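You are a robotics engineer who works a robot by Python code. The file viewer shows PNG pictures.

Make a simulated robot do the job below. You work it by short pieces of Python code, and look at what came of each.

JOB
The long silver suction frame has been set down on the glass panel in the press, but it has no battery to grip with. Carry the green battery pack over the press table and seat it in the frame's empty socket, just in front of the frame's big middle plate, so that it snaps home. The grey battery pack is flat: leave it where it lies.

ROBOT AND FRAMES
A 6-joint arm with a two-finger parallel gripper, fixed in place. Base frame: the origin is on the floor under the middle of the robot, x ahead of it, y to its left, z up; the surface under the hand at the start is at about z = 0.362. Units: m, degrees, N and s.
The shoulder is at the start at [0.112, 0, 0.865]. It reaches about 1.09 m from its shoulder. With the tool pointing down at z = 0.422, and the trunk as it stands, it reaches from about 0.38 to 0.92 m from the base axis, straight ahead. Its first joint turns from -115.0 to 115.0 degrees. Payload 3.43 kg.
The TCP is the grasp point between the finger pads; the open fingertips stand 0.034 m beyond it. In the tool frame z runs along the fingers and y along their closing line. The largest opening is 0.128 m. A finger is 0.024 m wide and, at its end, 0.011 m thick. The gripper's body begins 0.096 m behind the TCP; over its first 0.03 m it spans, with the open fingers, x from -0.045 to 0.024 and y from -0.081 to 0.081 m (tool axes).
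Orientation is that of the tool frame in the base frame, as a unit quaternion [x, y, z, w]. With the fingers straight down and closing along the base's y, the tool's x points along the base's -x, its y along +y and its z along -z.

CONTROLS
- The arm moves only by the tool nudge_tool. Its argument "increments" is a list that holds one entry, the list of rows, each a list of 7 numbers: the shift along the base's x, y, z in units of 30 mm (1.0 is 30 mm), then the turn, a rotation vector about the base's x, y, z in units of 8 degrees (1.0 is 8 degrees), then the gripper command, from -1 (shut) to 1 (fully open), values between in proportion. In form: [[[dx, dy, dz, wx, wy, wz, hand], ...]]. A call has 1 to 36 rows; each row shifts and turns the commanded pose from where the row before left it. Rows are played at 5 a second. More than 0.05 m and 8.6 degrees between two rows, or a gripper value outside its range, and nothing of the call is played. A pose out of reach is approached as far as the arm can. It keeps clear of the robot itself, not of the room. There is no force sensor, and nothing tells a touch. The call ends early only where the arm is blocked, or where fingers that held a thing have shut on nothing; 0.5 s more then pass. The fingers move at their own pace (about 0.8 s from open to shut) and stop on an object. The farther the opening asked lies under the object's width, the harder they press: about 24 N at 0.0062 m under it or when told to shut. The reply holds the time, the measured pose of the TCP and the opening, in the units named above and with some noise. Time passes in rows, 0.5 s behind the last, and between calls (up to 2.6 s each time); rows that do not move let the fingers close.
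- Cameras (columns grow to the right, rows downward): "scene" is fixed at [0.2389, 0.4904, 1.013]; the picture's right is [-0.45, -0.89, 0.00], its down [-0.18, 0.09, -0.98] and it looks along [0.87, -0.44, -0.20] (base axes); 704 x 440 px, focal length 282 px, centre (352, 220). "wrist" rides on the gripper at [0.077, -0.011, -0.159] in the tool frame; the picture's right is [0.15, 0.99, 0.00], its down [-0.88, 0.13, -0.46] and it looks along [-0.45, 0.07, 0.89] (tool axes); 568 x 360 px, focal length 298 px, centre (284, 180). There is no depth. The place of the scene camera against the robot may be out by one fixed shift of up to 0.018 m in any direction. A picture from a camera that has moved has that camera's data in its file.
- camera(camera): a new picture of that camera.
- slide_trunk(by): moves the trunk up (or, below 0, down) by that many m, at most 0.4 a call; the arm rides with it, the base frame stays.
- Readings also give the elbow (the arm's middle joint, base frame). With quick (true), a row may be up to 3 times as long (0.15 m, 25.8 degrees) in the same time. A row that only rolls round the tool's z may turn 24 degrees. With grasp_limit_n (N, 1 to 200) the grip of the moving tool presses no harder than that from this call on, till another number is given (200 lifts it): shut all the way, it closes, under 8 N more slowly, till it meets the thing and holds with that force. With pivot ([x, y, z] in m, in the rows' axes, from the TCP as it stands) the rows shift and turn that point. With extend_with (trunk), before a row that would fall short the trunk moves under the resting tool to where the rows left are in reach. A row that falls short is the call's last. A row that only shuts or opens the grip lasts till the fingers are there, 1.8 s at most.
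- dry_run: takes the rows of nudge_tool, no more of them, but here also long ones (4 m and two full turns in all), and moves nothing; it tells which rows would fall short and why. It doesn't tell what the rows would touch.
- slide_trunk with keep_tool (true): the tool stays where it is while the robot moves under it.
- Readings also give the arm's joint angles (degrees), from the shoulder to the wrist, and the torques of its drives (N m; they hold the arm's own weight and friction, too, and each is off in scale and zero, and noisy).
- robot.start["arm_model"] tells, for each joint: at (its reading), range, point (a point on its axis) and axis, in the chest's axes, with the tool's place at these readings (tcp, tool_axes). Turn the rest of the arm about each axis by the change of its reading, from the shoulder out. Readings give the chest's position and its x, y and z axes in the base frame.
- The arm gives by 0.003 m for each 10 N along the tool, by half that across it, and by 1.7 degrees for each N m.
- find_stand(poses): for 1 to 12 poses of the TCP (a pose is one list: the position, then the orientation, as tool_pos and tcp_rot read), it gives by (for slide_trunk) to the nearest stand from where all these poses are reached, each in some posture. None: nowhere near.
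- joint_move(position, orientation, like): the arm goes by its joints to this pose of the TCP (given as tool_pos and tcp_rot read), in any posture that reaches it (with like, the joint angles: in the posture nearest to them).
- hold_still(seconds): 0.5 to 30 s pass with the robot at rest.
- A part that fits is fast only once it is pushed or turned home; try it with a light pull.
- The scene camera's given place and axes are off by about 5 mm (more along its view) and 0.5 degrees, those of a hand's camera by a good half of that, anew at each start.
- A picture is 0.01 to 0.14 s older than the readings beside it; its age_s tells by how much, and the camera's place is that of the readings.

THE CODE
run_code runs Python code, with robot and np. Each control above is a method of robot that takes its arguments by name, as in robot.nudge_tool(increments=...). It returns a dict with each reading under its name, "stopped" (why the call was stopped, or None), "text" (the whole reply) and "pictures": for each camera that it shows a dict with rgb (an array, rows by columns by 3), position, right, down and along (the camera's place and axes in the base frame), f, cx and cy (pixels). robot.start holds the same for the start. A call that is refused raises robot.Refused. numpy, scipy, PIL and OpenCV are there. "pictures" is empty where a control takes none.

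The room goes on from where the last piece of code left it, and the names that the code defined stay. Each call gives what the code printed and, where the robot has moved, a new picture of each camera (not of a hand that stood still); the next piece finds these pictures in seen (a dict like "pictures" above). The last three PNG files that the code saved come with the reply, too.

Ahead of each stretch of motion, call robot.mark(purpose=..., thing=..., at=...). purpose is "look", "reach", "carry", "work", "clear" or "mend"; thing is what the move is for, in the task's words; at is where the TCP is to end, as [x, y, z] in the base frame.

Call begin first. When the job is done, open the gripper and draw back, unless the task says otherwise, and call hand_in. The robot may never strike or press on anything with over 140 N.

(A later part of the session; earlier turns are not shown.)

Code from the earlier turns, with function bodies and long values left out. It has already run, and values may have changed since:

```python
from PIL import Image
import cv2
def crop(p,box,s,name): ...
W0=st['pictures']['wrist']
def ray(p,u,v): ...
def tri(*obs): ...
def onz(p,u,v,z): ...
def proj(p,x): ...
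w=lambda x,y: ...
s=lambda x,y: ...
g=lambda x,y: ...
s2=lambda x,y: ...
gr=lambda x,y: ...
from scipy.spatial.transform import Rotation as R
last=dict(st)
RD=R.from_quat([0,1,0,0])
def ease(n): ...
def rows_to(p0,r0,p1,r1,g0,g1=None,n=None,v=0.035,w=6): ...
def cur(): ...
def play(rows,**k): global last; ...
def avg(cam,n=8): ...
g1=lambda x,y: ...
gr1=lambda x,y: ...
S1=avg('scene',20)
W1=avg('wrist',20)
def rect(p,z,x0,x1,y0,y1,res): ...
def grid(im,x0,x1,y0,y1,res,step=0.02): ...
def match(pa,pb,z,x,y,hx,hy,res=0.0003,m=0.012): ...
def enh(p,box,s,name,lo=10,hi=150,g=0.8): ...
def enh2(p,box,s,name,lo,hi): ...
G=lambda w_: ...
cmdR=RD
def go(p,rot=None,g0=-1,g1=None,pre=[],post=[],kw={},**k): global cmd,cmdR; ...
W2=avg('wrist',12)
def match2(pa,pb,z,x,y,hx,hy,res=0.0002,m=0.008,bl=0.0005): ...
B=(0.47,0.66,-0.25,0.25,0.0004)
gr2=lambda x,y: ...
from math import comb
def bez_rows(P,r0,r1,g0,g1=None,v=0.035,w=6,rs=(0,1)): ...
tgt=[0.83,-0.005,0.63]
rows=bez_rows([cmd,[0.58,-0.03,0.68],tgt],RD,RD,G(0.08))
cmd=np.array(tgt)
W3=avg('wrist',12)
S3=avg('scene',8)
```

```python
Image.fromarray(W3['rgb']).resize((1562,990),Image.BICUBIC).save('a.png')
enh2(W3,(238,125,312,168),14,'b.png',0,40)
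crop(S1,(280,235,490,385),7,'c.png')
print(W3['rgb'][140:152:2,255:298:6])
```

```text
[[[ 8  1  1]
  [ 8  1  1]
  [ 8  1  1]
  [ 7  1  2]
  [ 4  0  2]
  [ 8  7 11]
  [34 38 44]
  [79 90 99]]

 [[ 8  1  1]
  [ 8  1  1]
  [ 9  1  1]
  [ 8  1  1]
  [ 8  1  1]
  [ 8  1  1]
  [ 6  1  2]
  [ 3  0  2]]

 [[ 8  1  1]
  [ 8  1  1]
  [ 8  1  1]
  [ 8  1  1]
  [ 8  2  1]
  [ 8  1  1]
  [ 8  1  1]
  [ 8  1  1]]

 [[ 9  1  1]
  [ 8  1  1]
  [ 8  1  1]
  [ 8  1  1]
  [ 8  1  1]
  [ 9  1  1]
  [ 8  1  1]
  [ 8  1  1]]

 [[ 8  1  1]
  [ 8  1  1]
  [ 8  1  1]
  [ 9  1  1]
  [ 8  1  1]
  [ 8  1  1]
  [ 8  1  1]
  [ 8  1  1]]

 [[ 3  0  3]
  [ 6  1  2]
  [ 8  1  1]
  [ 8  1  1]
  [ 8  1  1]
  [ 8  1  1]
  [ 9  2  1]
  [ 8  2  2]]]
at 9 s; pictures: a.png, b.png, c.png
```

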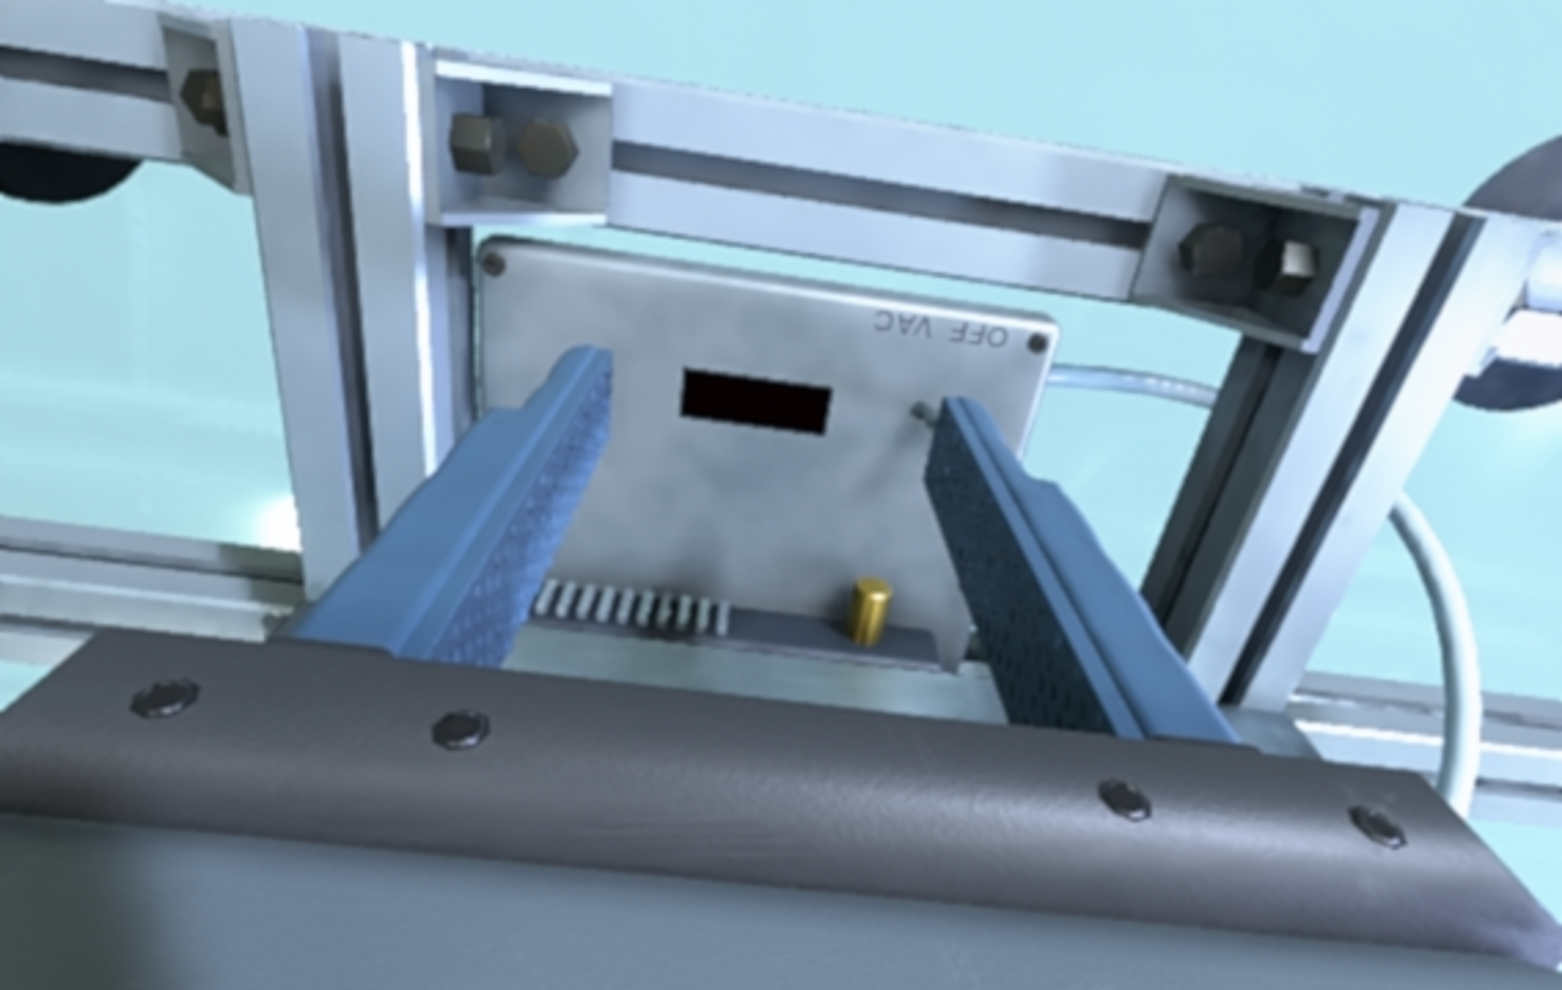

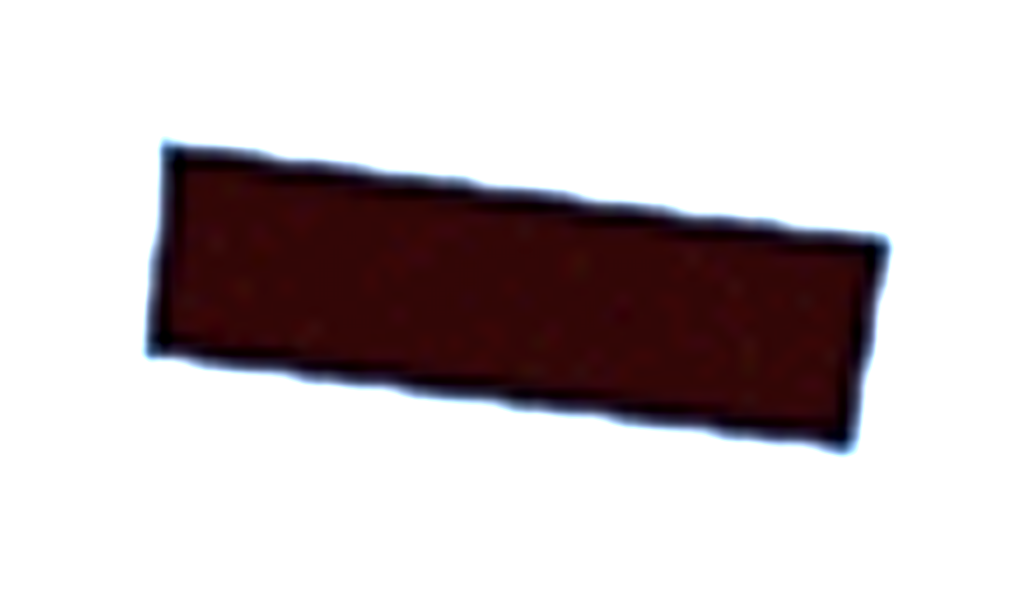

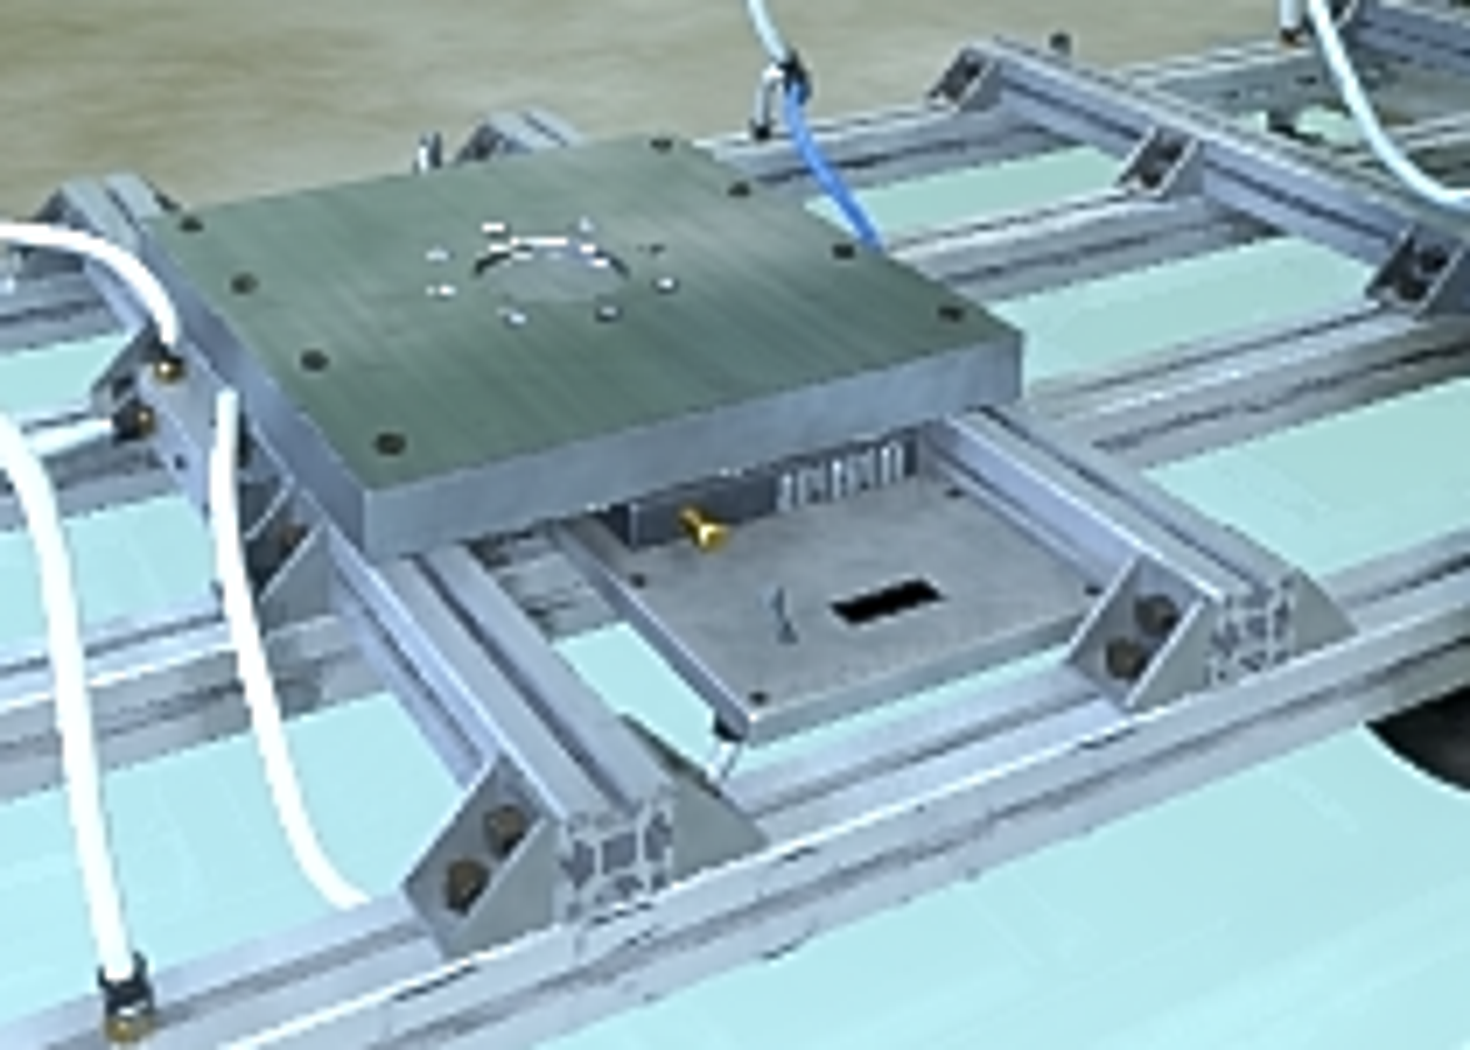

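```python
w3=lambda x,y:(W3,x/2.75,y/2.75)
W0c=dict(W0);W0c['position']=W0['position']+np.array([0.0014,0.0042,0])
w0=lambda x,y:(W0c,210+x/6,130+y/6)
print(tri(w3(1038,343),w0(694,262)),tri(w3(492,263),w0(313,211)),tri(w3(756,402),w0(492,300)))
B=(0.72,0.98,-0.17,0.2,0.0005)
ims=[grid(rect(p,0.535,*B),*B) for p in (W0c,S1,W3,S3)]
Image.fromarray(np.vstack([np.hstack(ims[:2]),np.hstack(ims[2:])])).save('a.png')
crop(S1,(380,200,680,400),5,'b.png');crop(S1,(90,220,400,440),5,'c.png')
```

```text
(array([0.8147, 0.0763, 0.5358]), [0.0007, 0.0007]) (array([ 0.8131, -0.0937,  0.54  ]), [0.0003, 0.0003]) (array([ 0.8444, -0.0099,  0.5414]), [0.0002, 0.0002])
at 9 s; pictures: a.png, b.png, c.png
```

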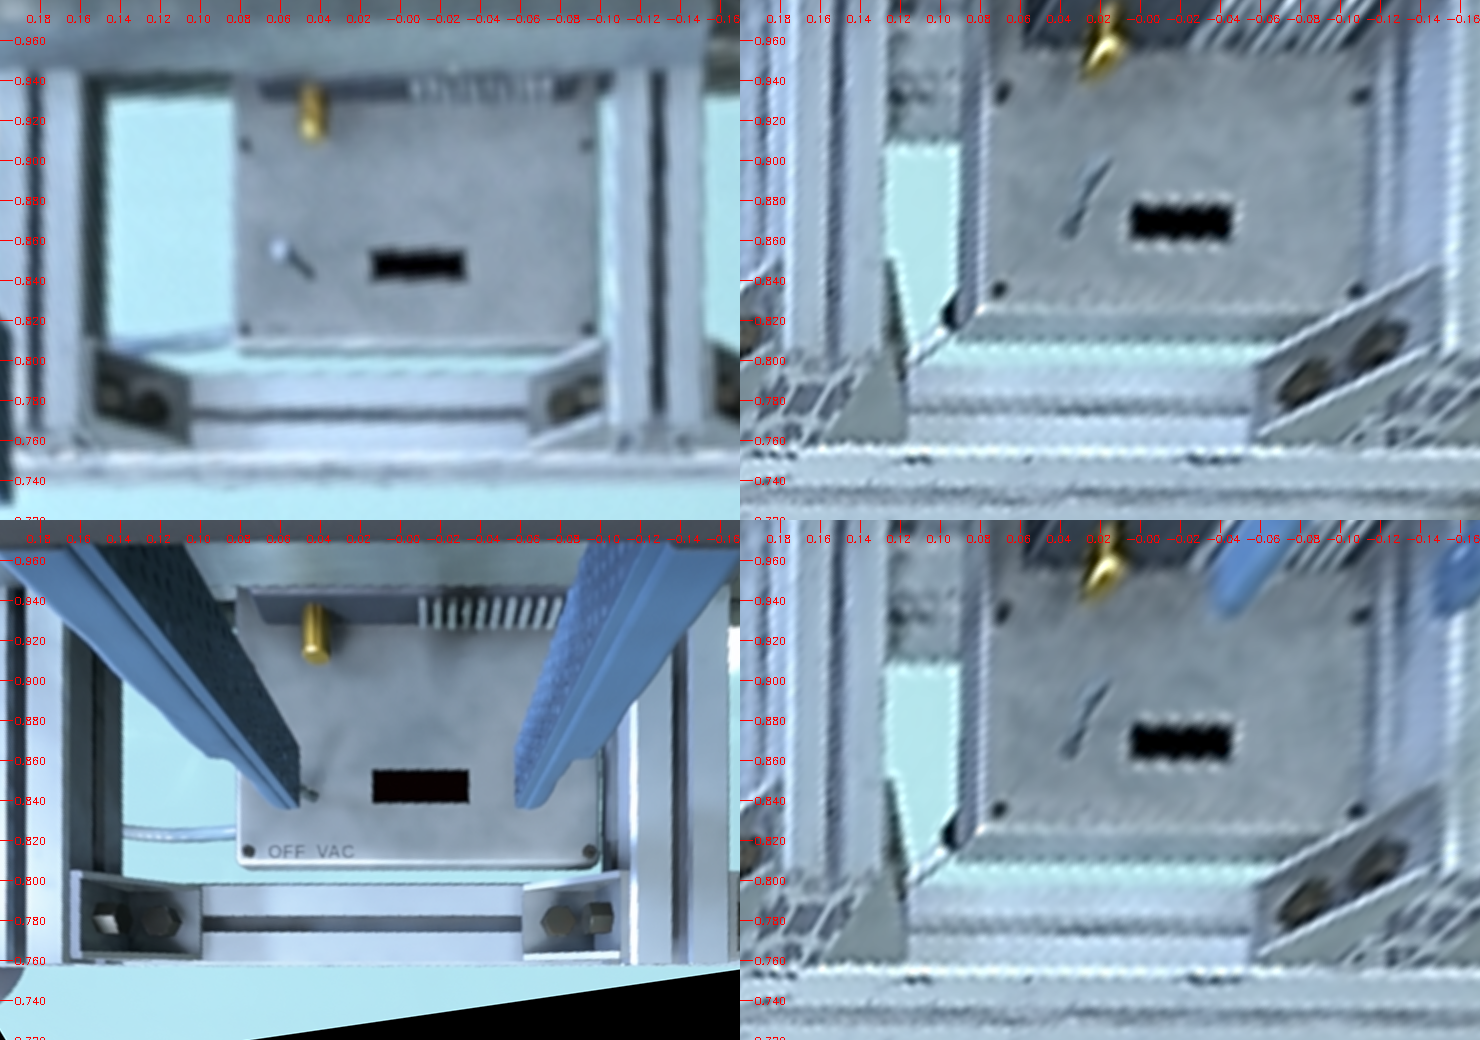

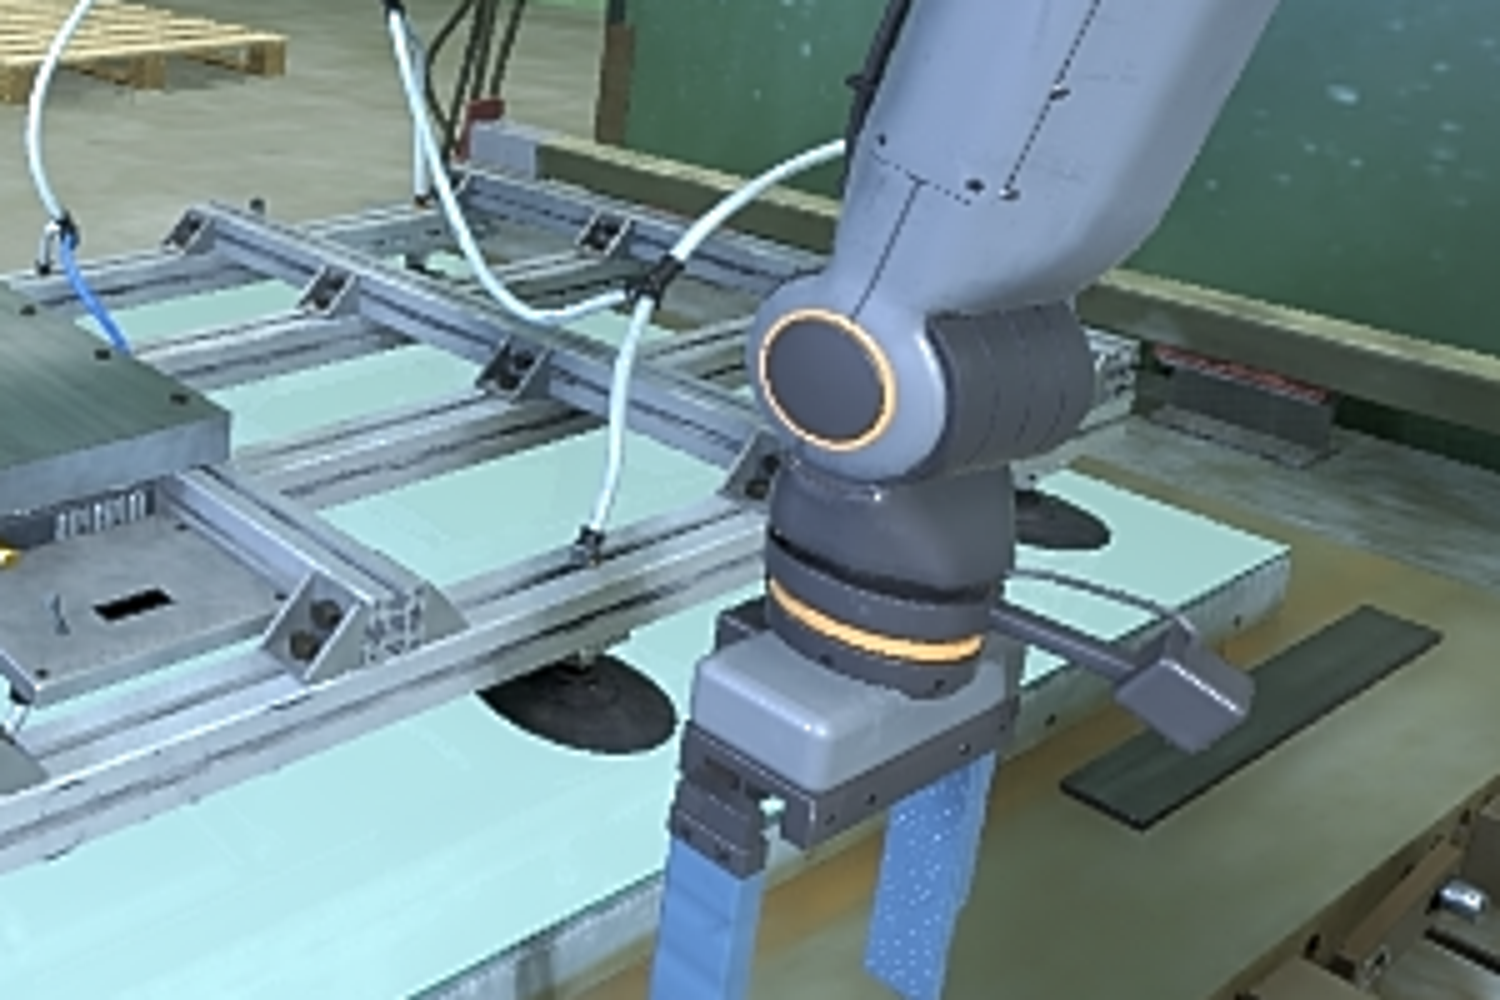

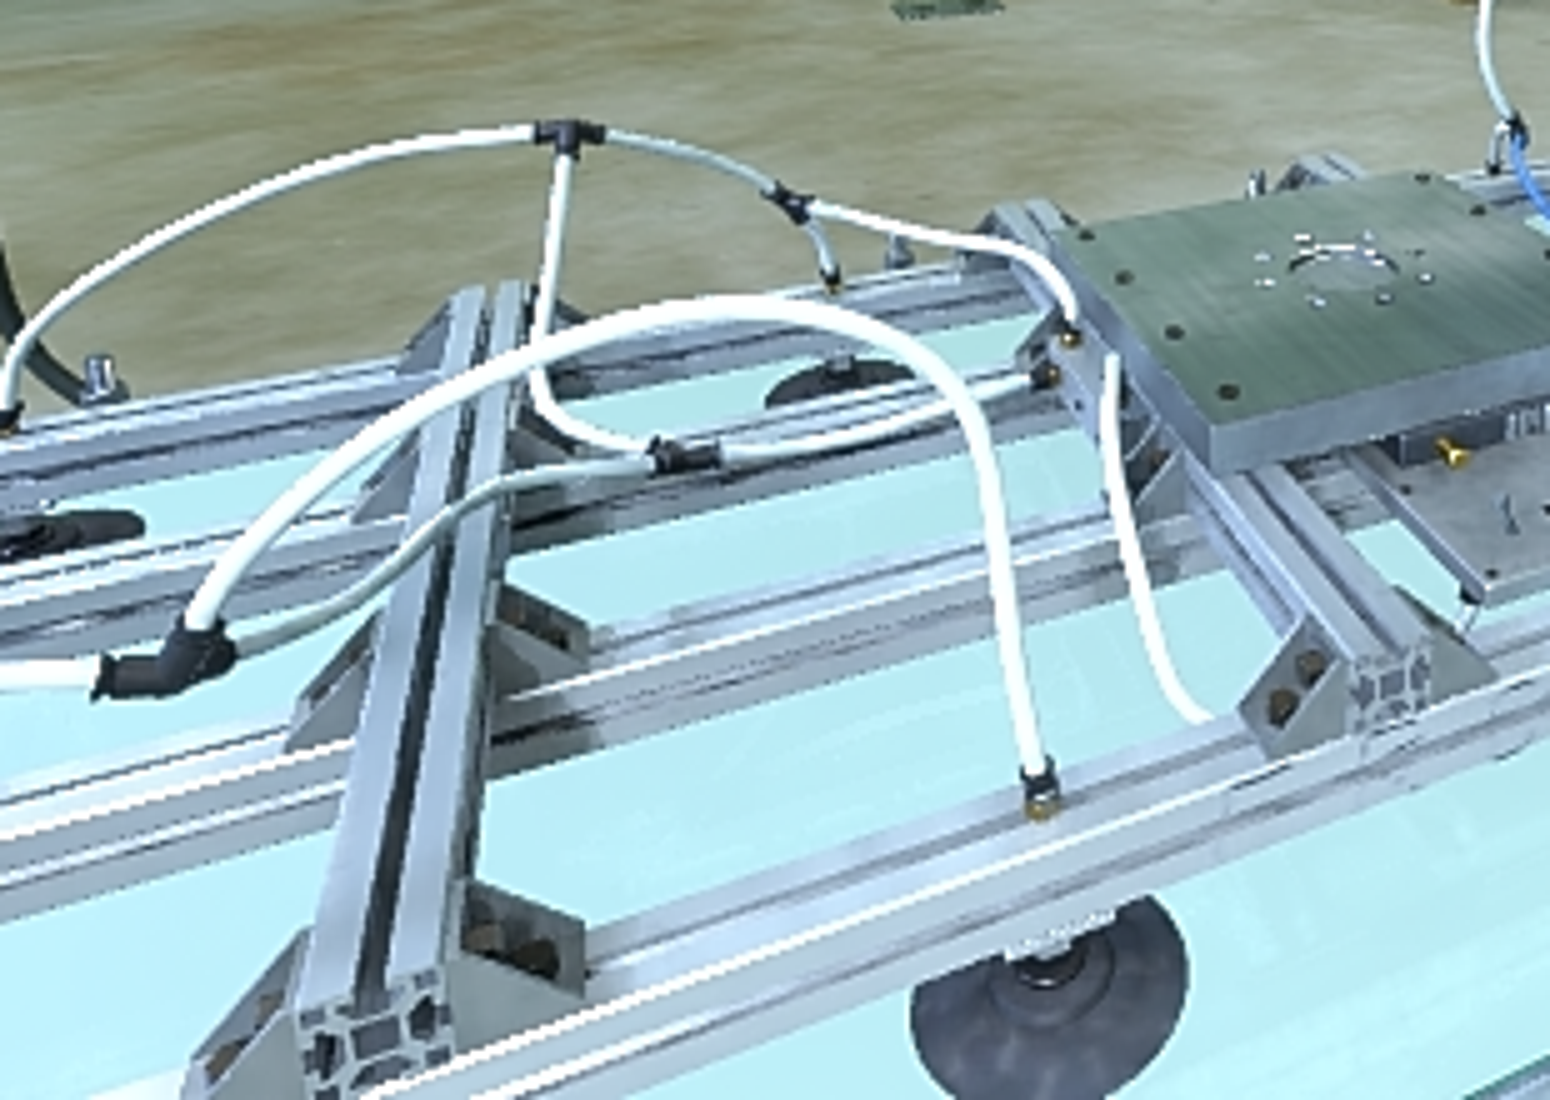

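```python
W3=avg('wrist',30)
def hp(p,z,B,k=5,sg=0.008):
    a=cv2.cvtColor(rect(p,z,*B),cv2.COLOR_RGB2GRAY).astype(np.float32)
    a=(a-cv2.medianBlur(a.astype(np.uint8),int(sg/B[4])*2+1))*k+128
    return grid(cv2.cvtColor(np.clip(a,0,255).astype(np.uint8),cv2.COLOR_GRAY2RGB),*B)
B=(0.79,0.95,-0.11,0.09,0.0002)
Image.fromarray(hp(W3,0.538,B,10)).save('a.png')
Image.fromarray(hp(W0c,0.538,B,8)).save('b.png')
Sc=dict(S1);Sc['position']=S1['position']+np.array([0,0,0])
Image.fromarray(hp(S1,0.552,B,8)).save('c.png')
print(S1['rgb'][320:323,402:412])
```

```text
[[[ 64  75  83]
  [ 30  38  45]
  [ 16  22  28]
  [ 12  16  22]
  [  0   0   0]
  [  0   0   0]
  [  0   0   0]
  [  0   0   0]
  [  0   0   0]
  [ 11  17  23]]

 [[  0   4   9]
  [  0   0   0]
  [  0   0   0]
  [  0   0   0]
  [  0   0   0]
  [  0   0   0]
  [ 11  16  21]
  [ 22  29  35]
  [ 31  40  48]
  [101 113 122]]

 [[  0   0   0]
  [  0   0   0]
  [  0   3   8]
  [ 18  23  29]
  [ 29  37  43]
  [ 30  40  47]
  [ 98 110 120]
  [144 158 169]
  [160 176 187]
  [150 167 179]]]
at 9 s; pictures: a.png, b.png, c.png
```

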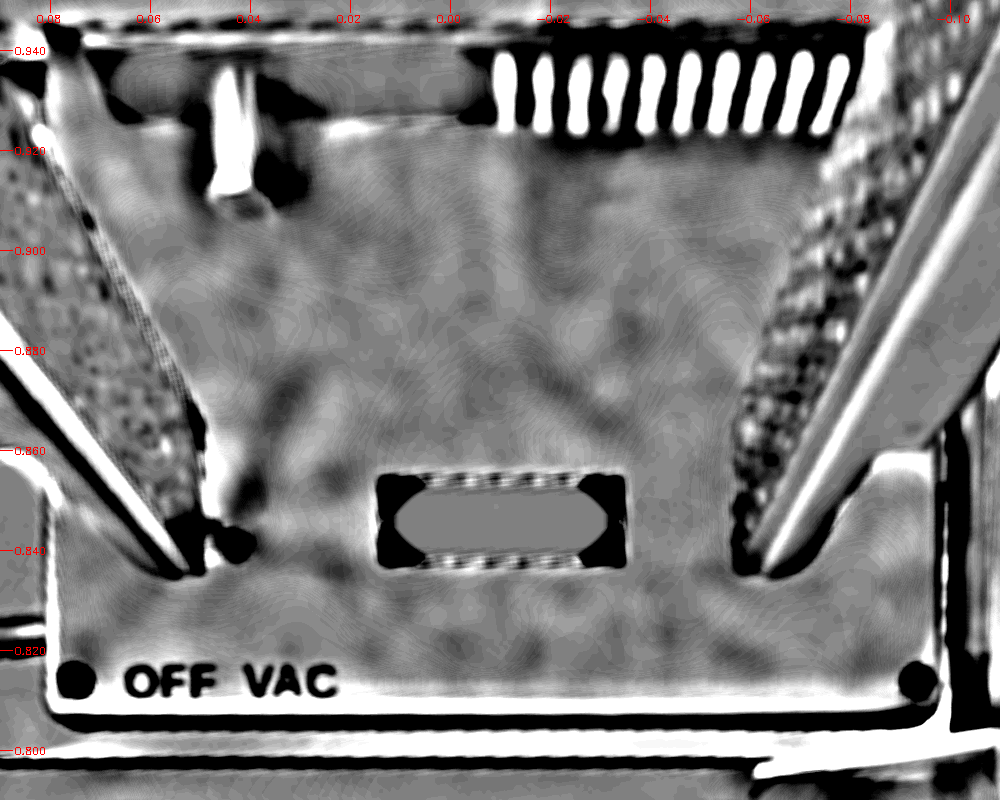

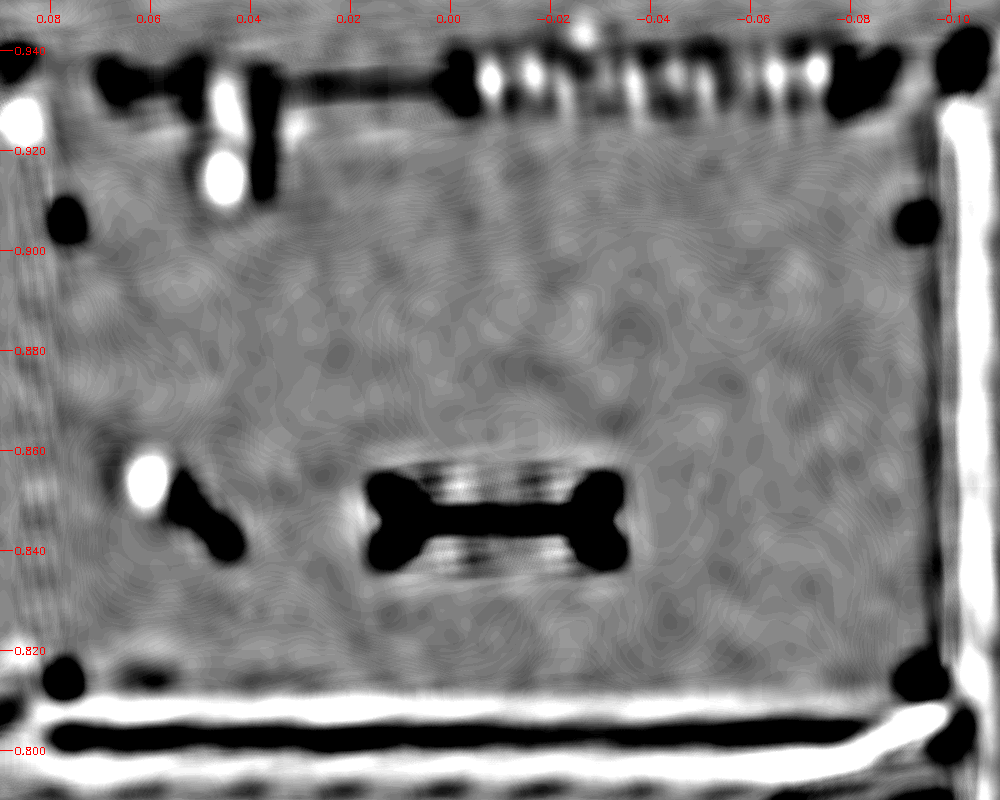

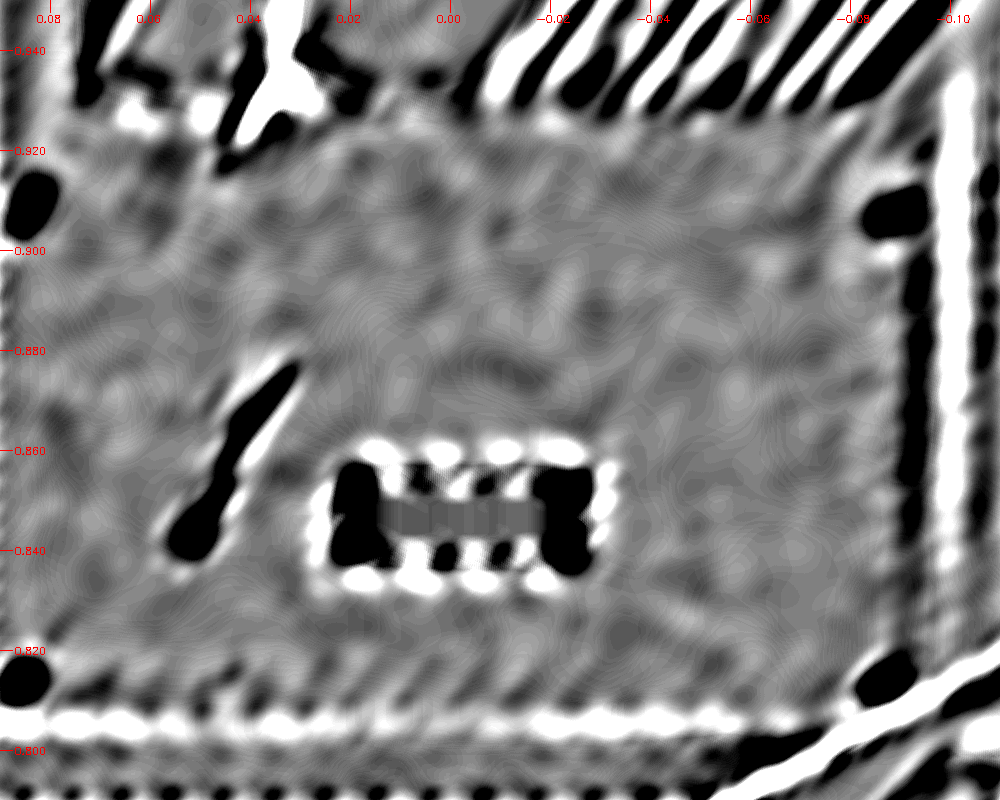

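```python
enh2(W3,(340,90,480,260),6,'a.png',170,250)
enh2(S3,(345,295,405,365),14,'b.png',20,255)
enh2(W0,(200,120,420,270),6,'c.png',20,255)
```

```text
at 9 s; pictures: a.png, b.png, c.png
```

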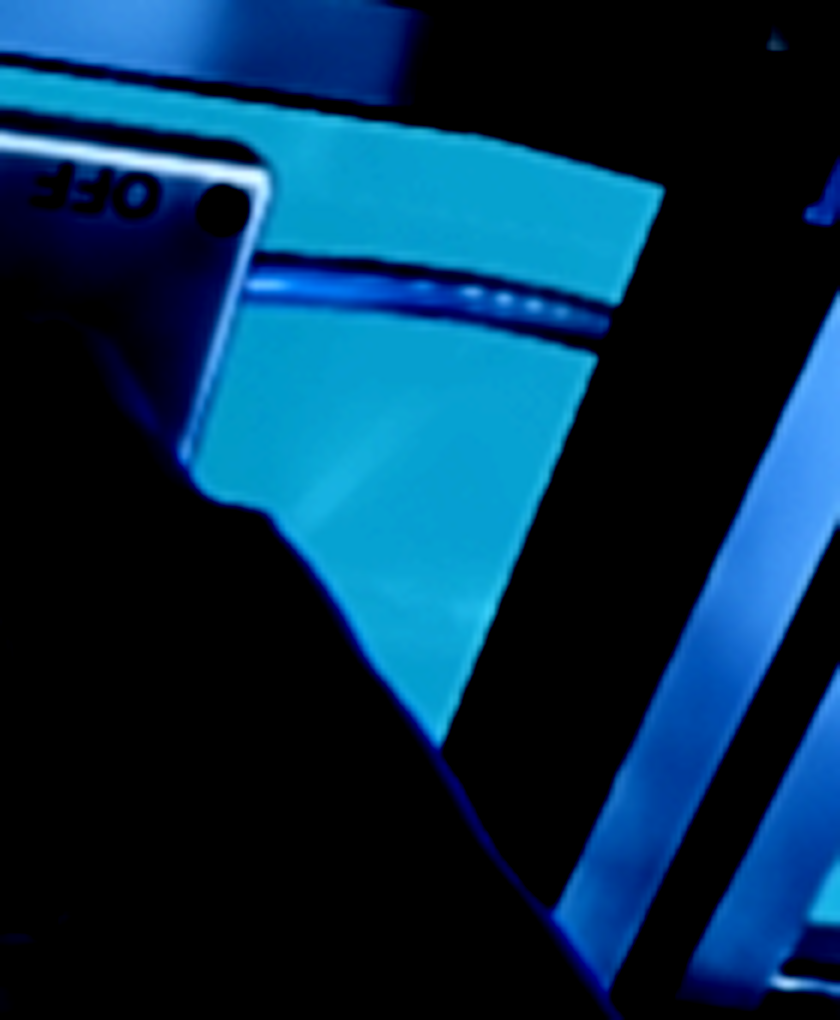

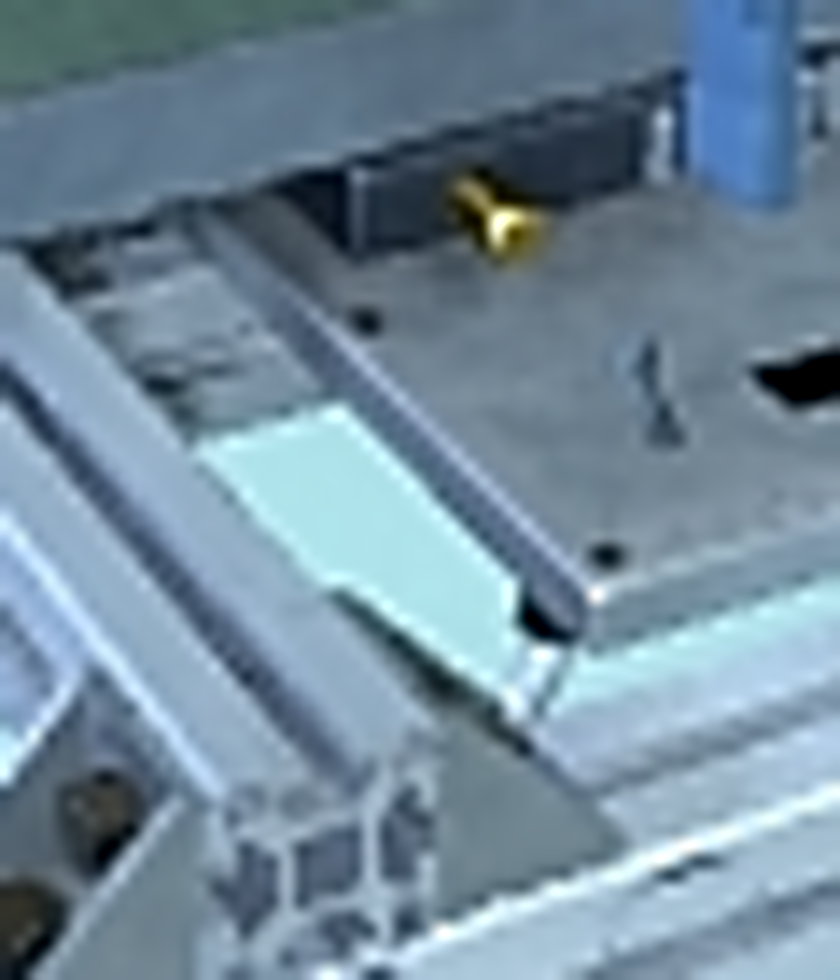

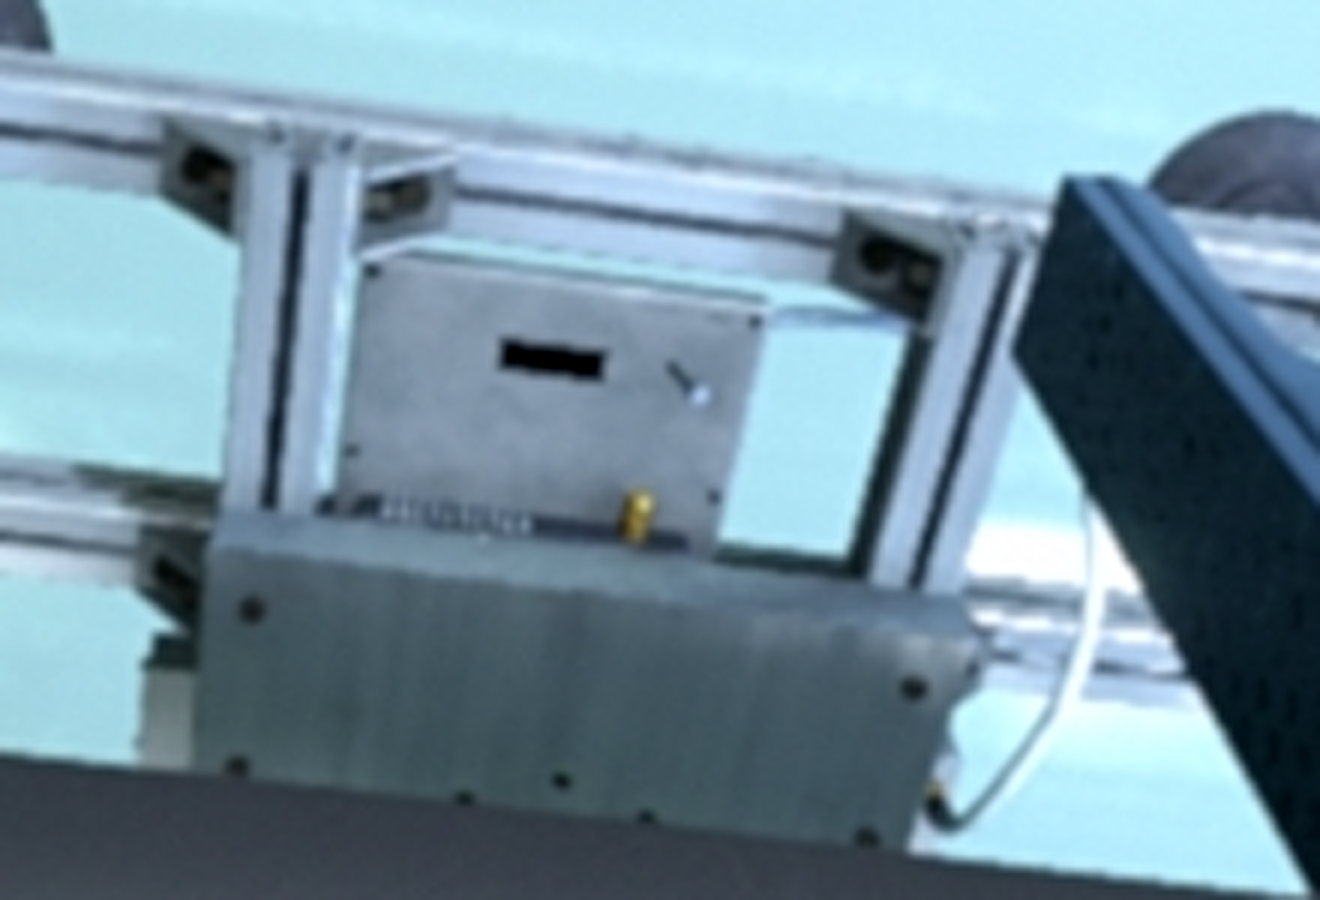

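```python
RY=R.from_euler('z',-90,degrees=True)*RD
tgt=[0.535,-0.0505,0.407]
rows=bez_rows([cmd,[0.62,-0.04,0.68],[0.535,-0.0505,0.62],tgt],RD,RY,G(0.08),G(0.10),rs=(0,0.85),w=7.5)
print(len(rows),robot.dry_run(increments=[rows])['text'])
robot.mark(purpose='reach',thing="green battery pack",at=tgt)
play(rows);cmd=np.array(tgt);cmdR=RY
W4=avg('wrist',8);T4=cur()
B=(0.46,0.62,-0.13,0.03,0.0002)
Image.fromarray(grid(rect(W4,0.3865,*B),*B)).save('a.png')
crop(W4,(170,80,410,240),5,'b.png')
```

```text
19 every row is in reach
time: 13.7
tool_pos: [0.5343, -0.0513, 0.4064]
tcp_rot: [0.706, 0.708, 0.001, -0.003]
gripper_width: 0.0981
joint angles: [6.9, 54.6, 0.0, 122.8, 3.1, 2.9, 79.9]
joint torques: [-0.48, -27.0, -0.13, -2.54, 0.05, -0.12, 0.0]
elbow: [0.4748, -0.0441, 1.0763]
joints allow a turn about the tool's z of: [110.0, -270.0]
trunk travel left (down, up): [-0.38, 0.41]
chest position: [0.1127, -0.001, 0.8659]
chest axes: [[1.0, 0.0, 0.0], [0.0, 1.0, 0.0], [0.0, 0.0, 1.0]]
at 14 s; pictures: scene, wrist, a.png, b.png
```

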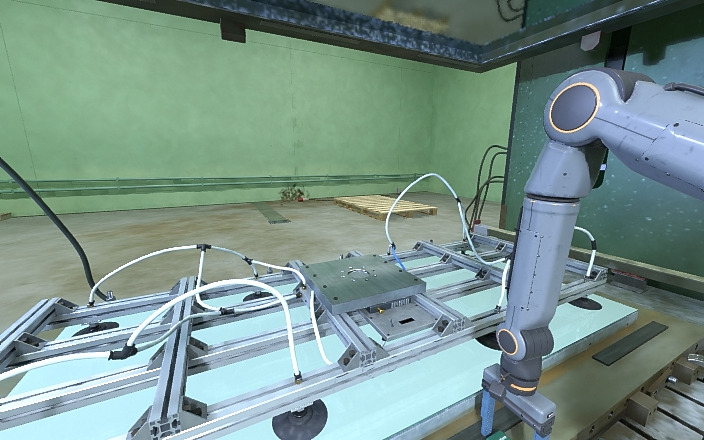

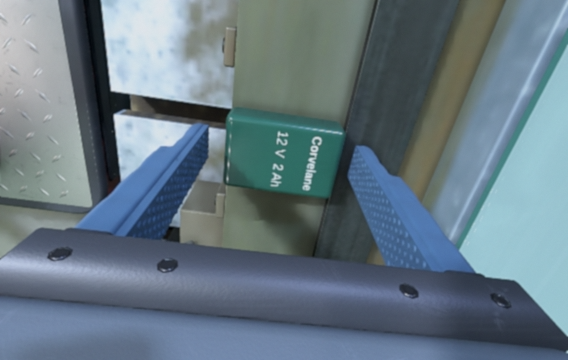

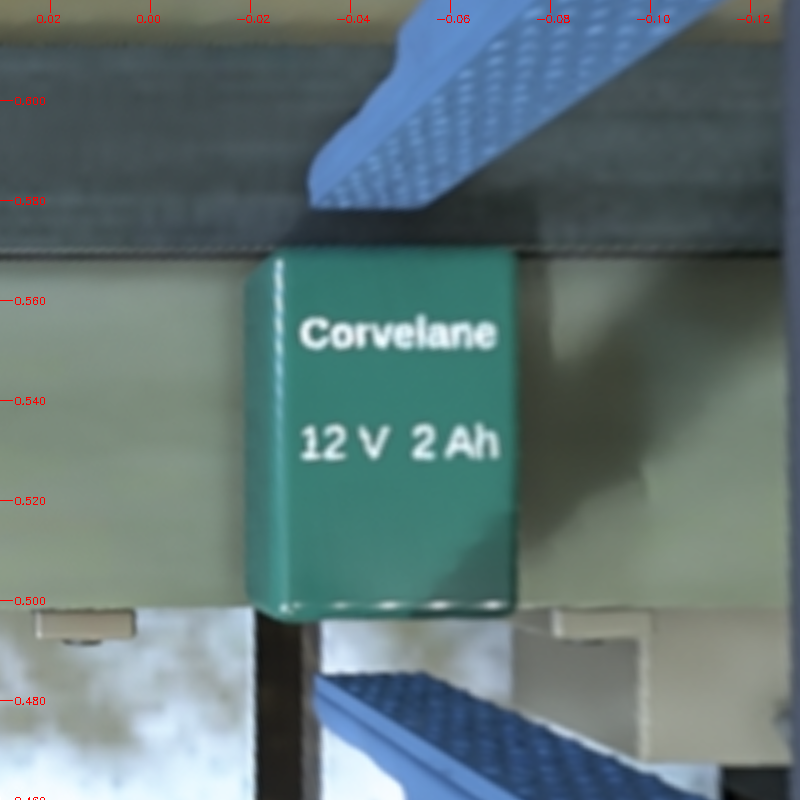

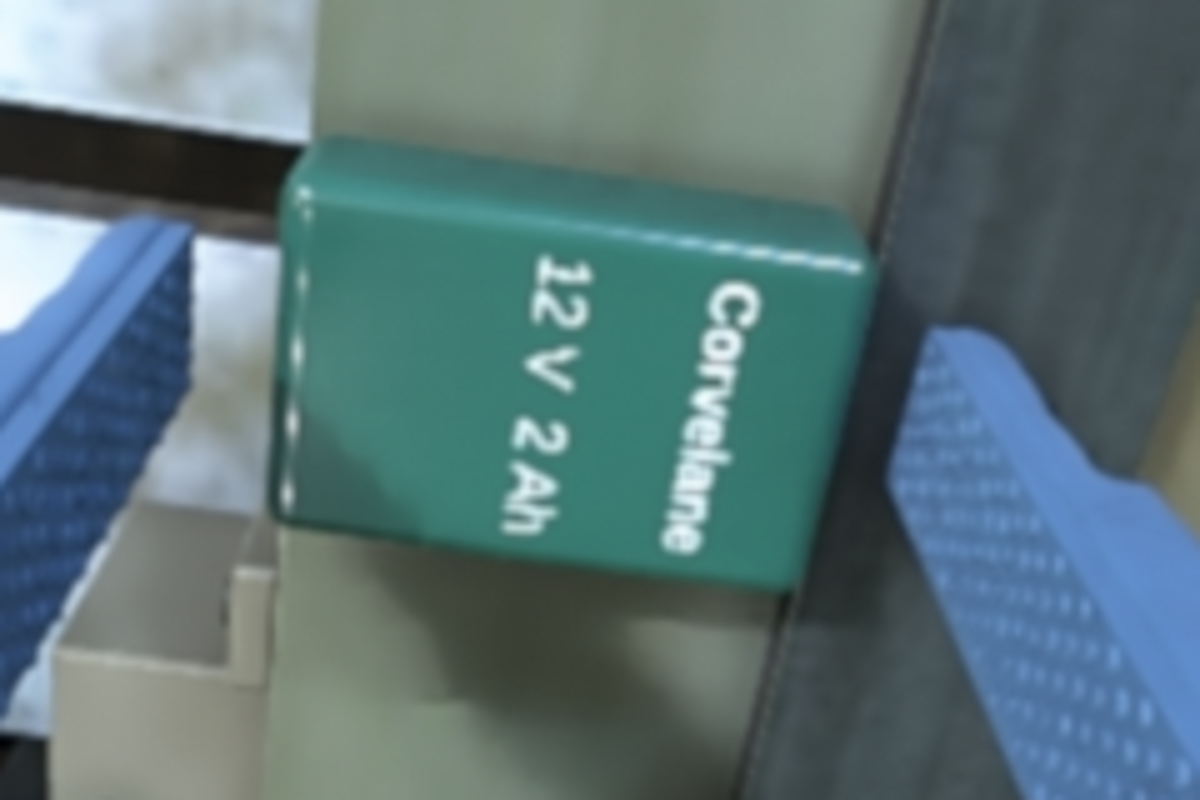

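```python
play([[0,0,0,0,0,0,-1]])
W5=avg('wrist',8);T5=cur()
Image.fromarray(grid(rect(W5,0.3865,*B),*B)).save('a.png')
```

```text
time: 14.9
tool_pos: [0.5335, -0.0493, 0.4065]
tcp_rot: [0.706, 0.708, 0.001, -0.002]
gripper_width: 0.0748
joint angles: [6.8, 54.5, 0.0, 123.0, 2.6, 2.5, 80.5]
joint torques: [-0.48, -26.45, -0.13, -2.0, -0.12, -0.01, 0.13]
elbow: [0.4754, -0.0446, 1.0735]
joints allow a turn about the tool's z of: [110.0, -270.0]
trunk travel left (down, up): [-0.38, 0.41]
chest position: [0.1127, -0.001, 0.8659]
chest axes: [[1.0, 0.0, -0.0001], [0.0, 1.0, 0.0], [0.0001, 0.0, 1.0]]
at 15 s; pictures: scene, wrist, a.png
```

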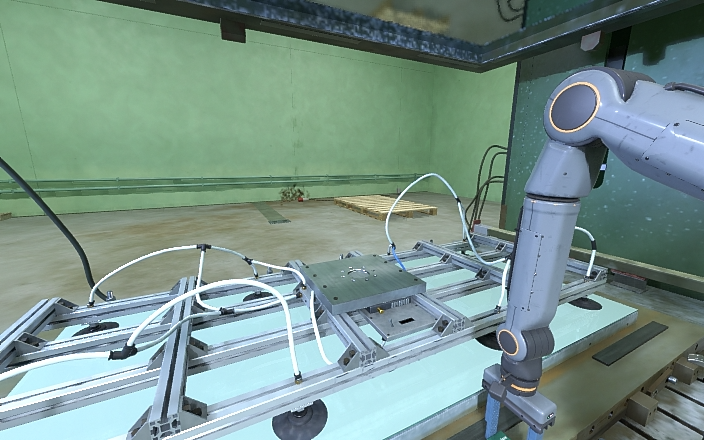

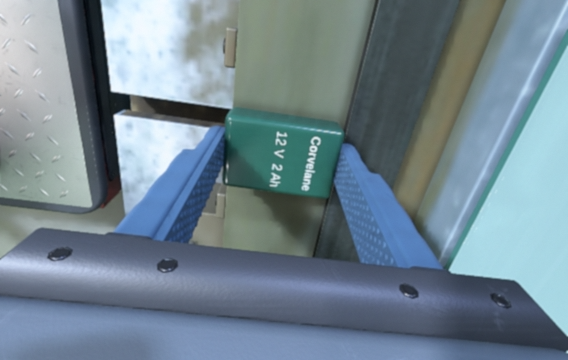

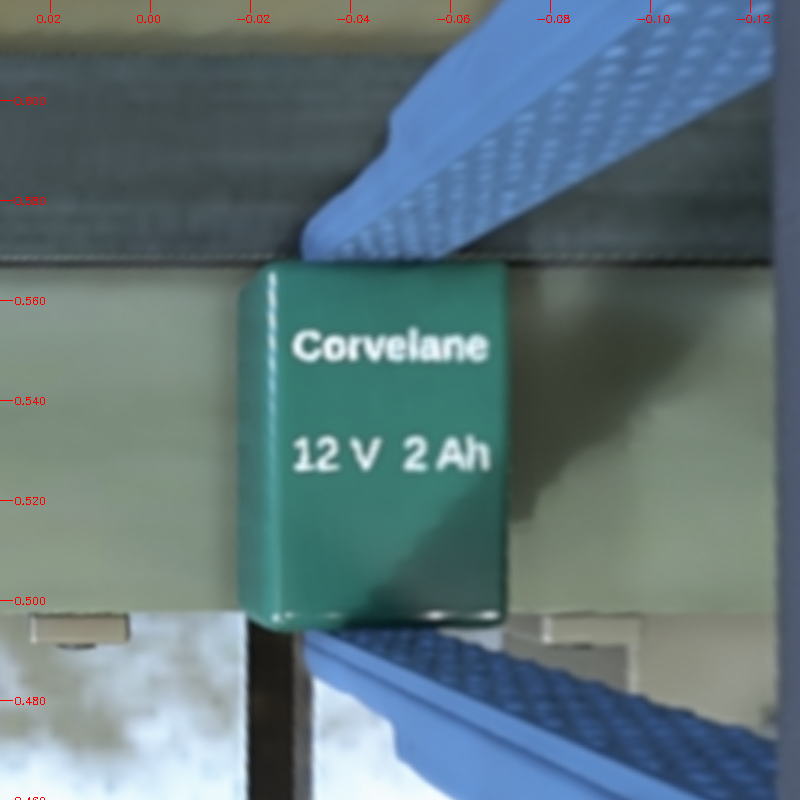

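```python
tgt=[0.85,-0.066,0.69]
rows=bez_rows([cmd,[0.535,-0.0505,0.64],[0.62,-0.055,0.72],tgt],RY,RY,-1,v=0.033)
robot.mark(purpose='carry',thing="green battery pack",at=tgt)
play(rows);cmd=np.array(tgt)
W6=avg('wrist',16);S6=avg('scene',8);T6=cur()
Image.fromarray(W6['rgb']).resize((1562,990),Image.BICUBIC).save('a.png')
crop(S6,(360,245,480,355),9,'b.png')
B=(0.79,0.95,-0.11,0.16,0.0002)
Image.fromarray(hp(W6,0.538,B,8)).save('c.png')
```

```text
time: 19.6
tool_pos: [0.8496, -0.0658, 0.69]
tcp_rot: [0.706, 0.708, 0.0, -0.001]
gripper_width: 0.0748
joint angles: [5.2, 50.4, 0.0, 67.6, 0.1, 62.1, 84.7]
joint torques: [-0.29, -35.44, -0.14, -17.28, 0.08, 0.0, 0.01]
elbow: [0.4595, -0.0314, 1.1026]
joints allow a turn about the tool's z of: [80.0, -250.0]
trunk travel left (down, up): [-0.38, 0.41]
chest position: [0.1127, -0.001, 0.8659]
chest axes: [[1.0, 0.0, -0.0002], [0.0, 1.0, 0.0], [0.0002, 0.0, 1.0]]
at 20 s; pictures: scene, wrist, a.png, b.png, c.png
```

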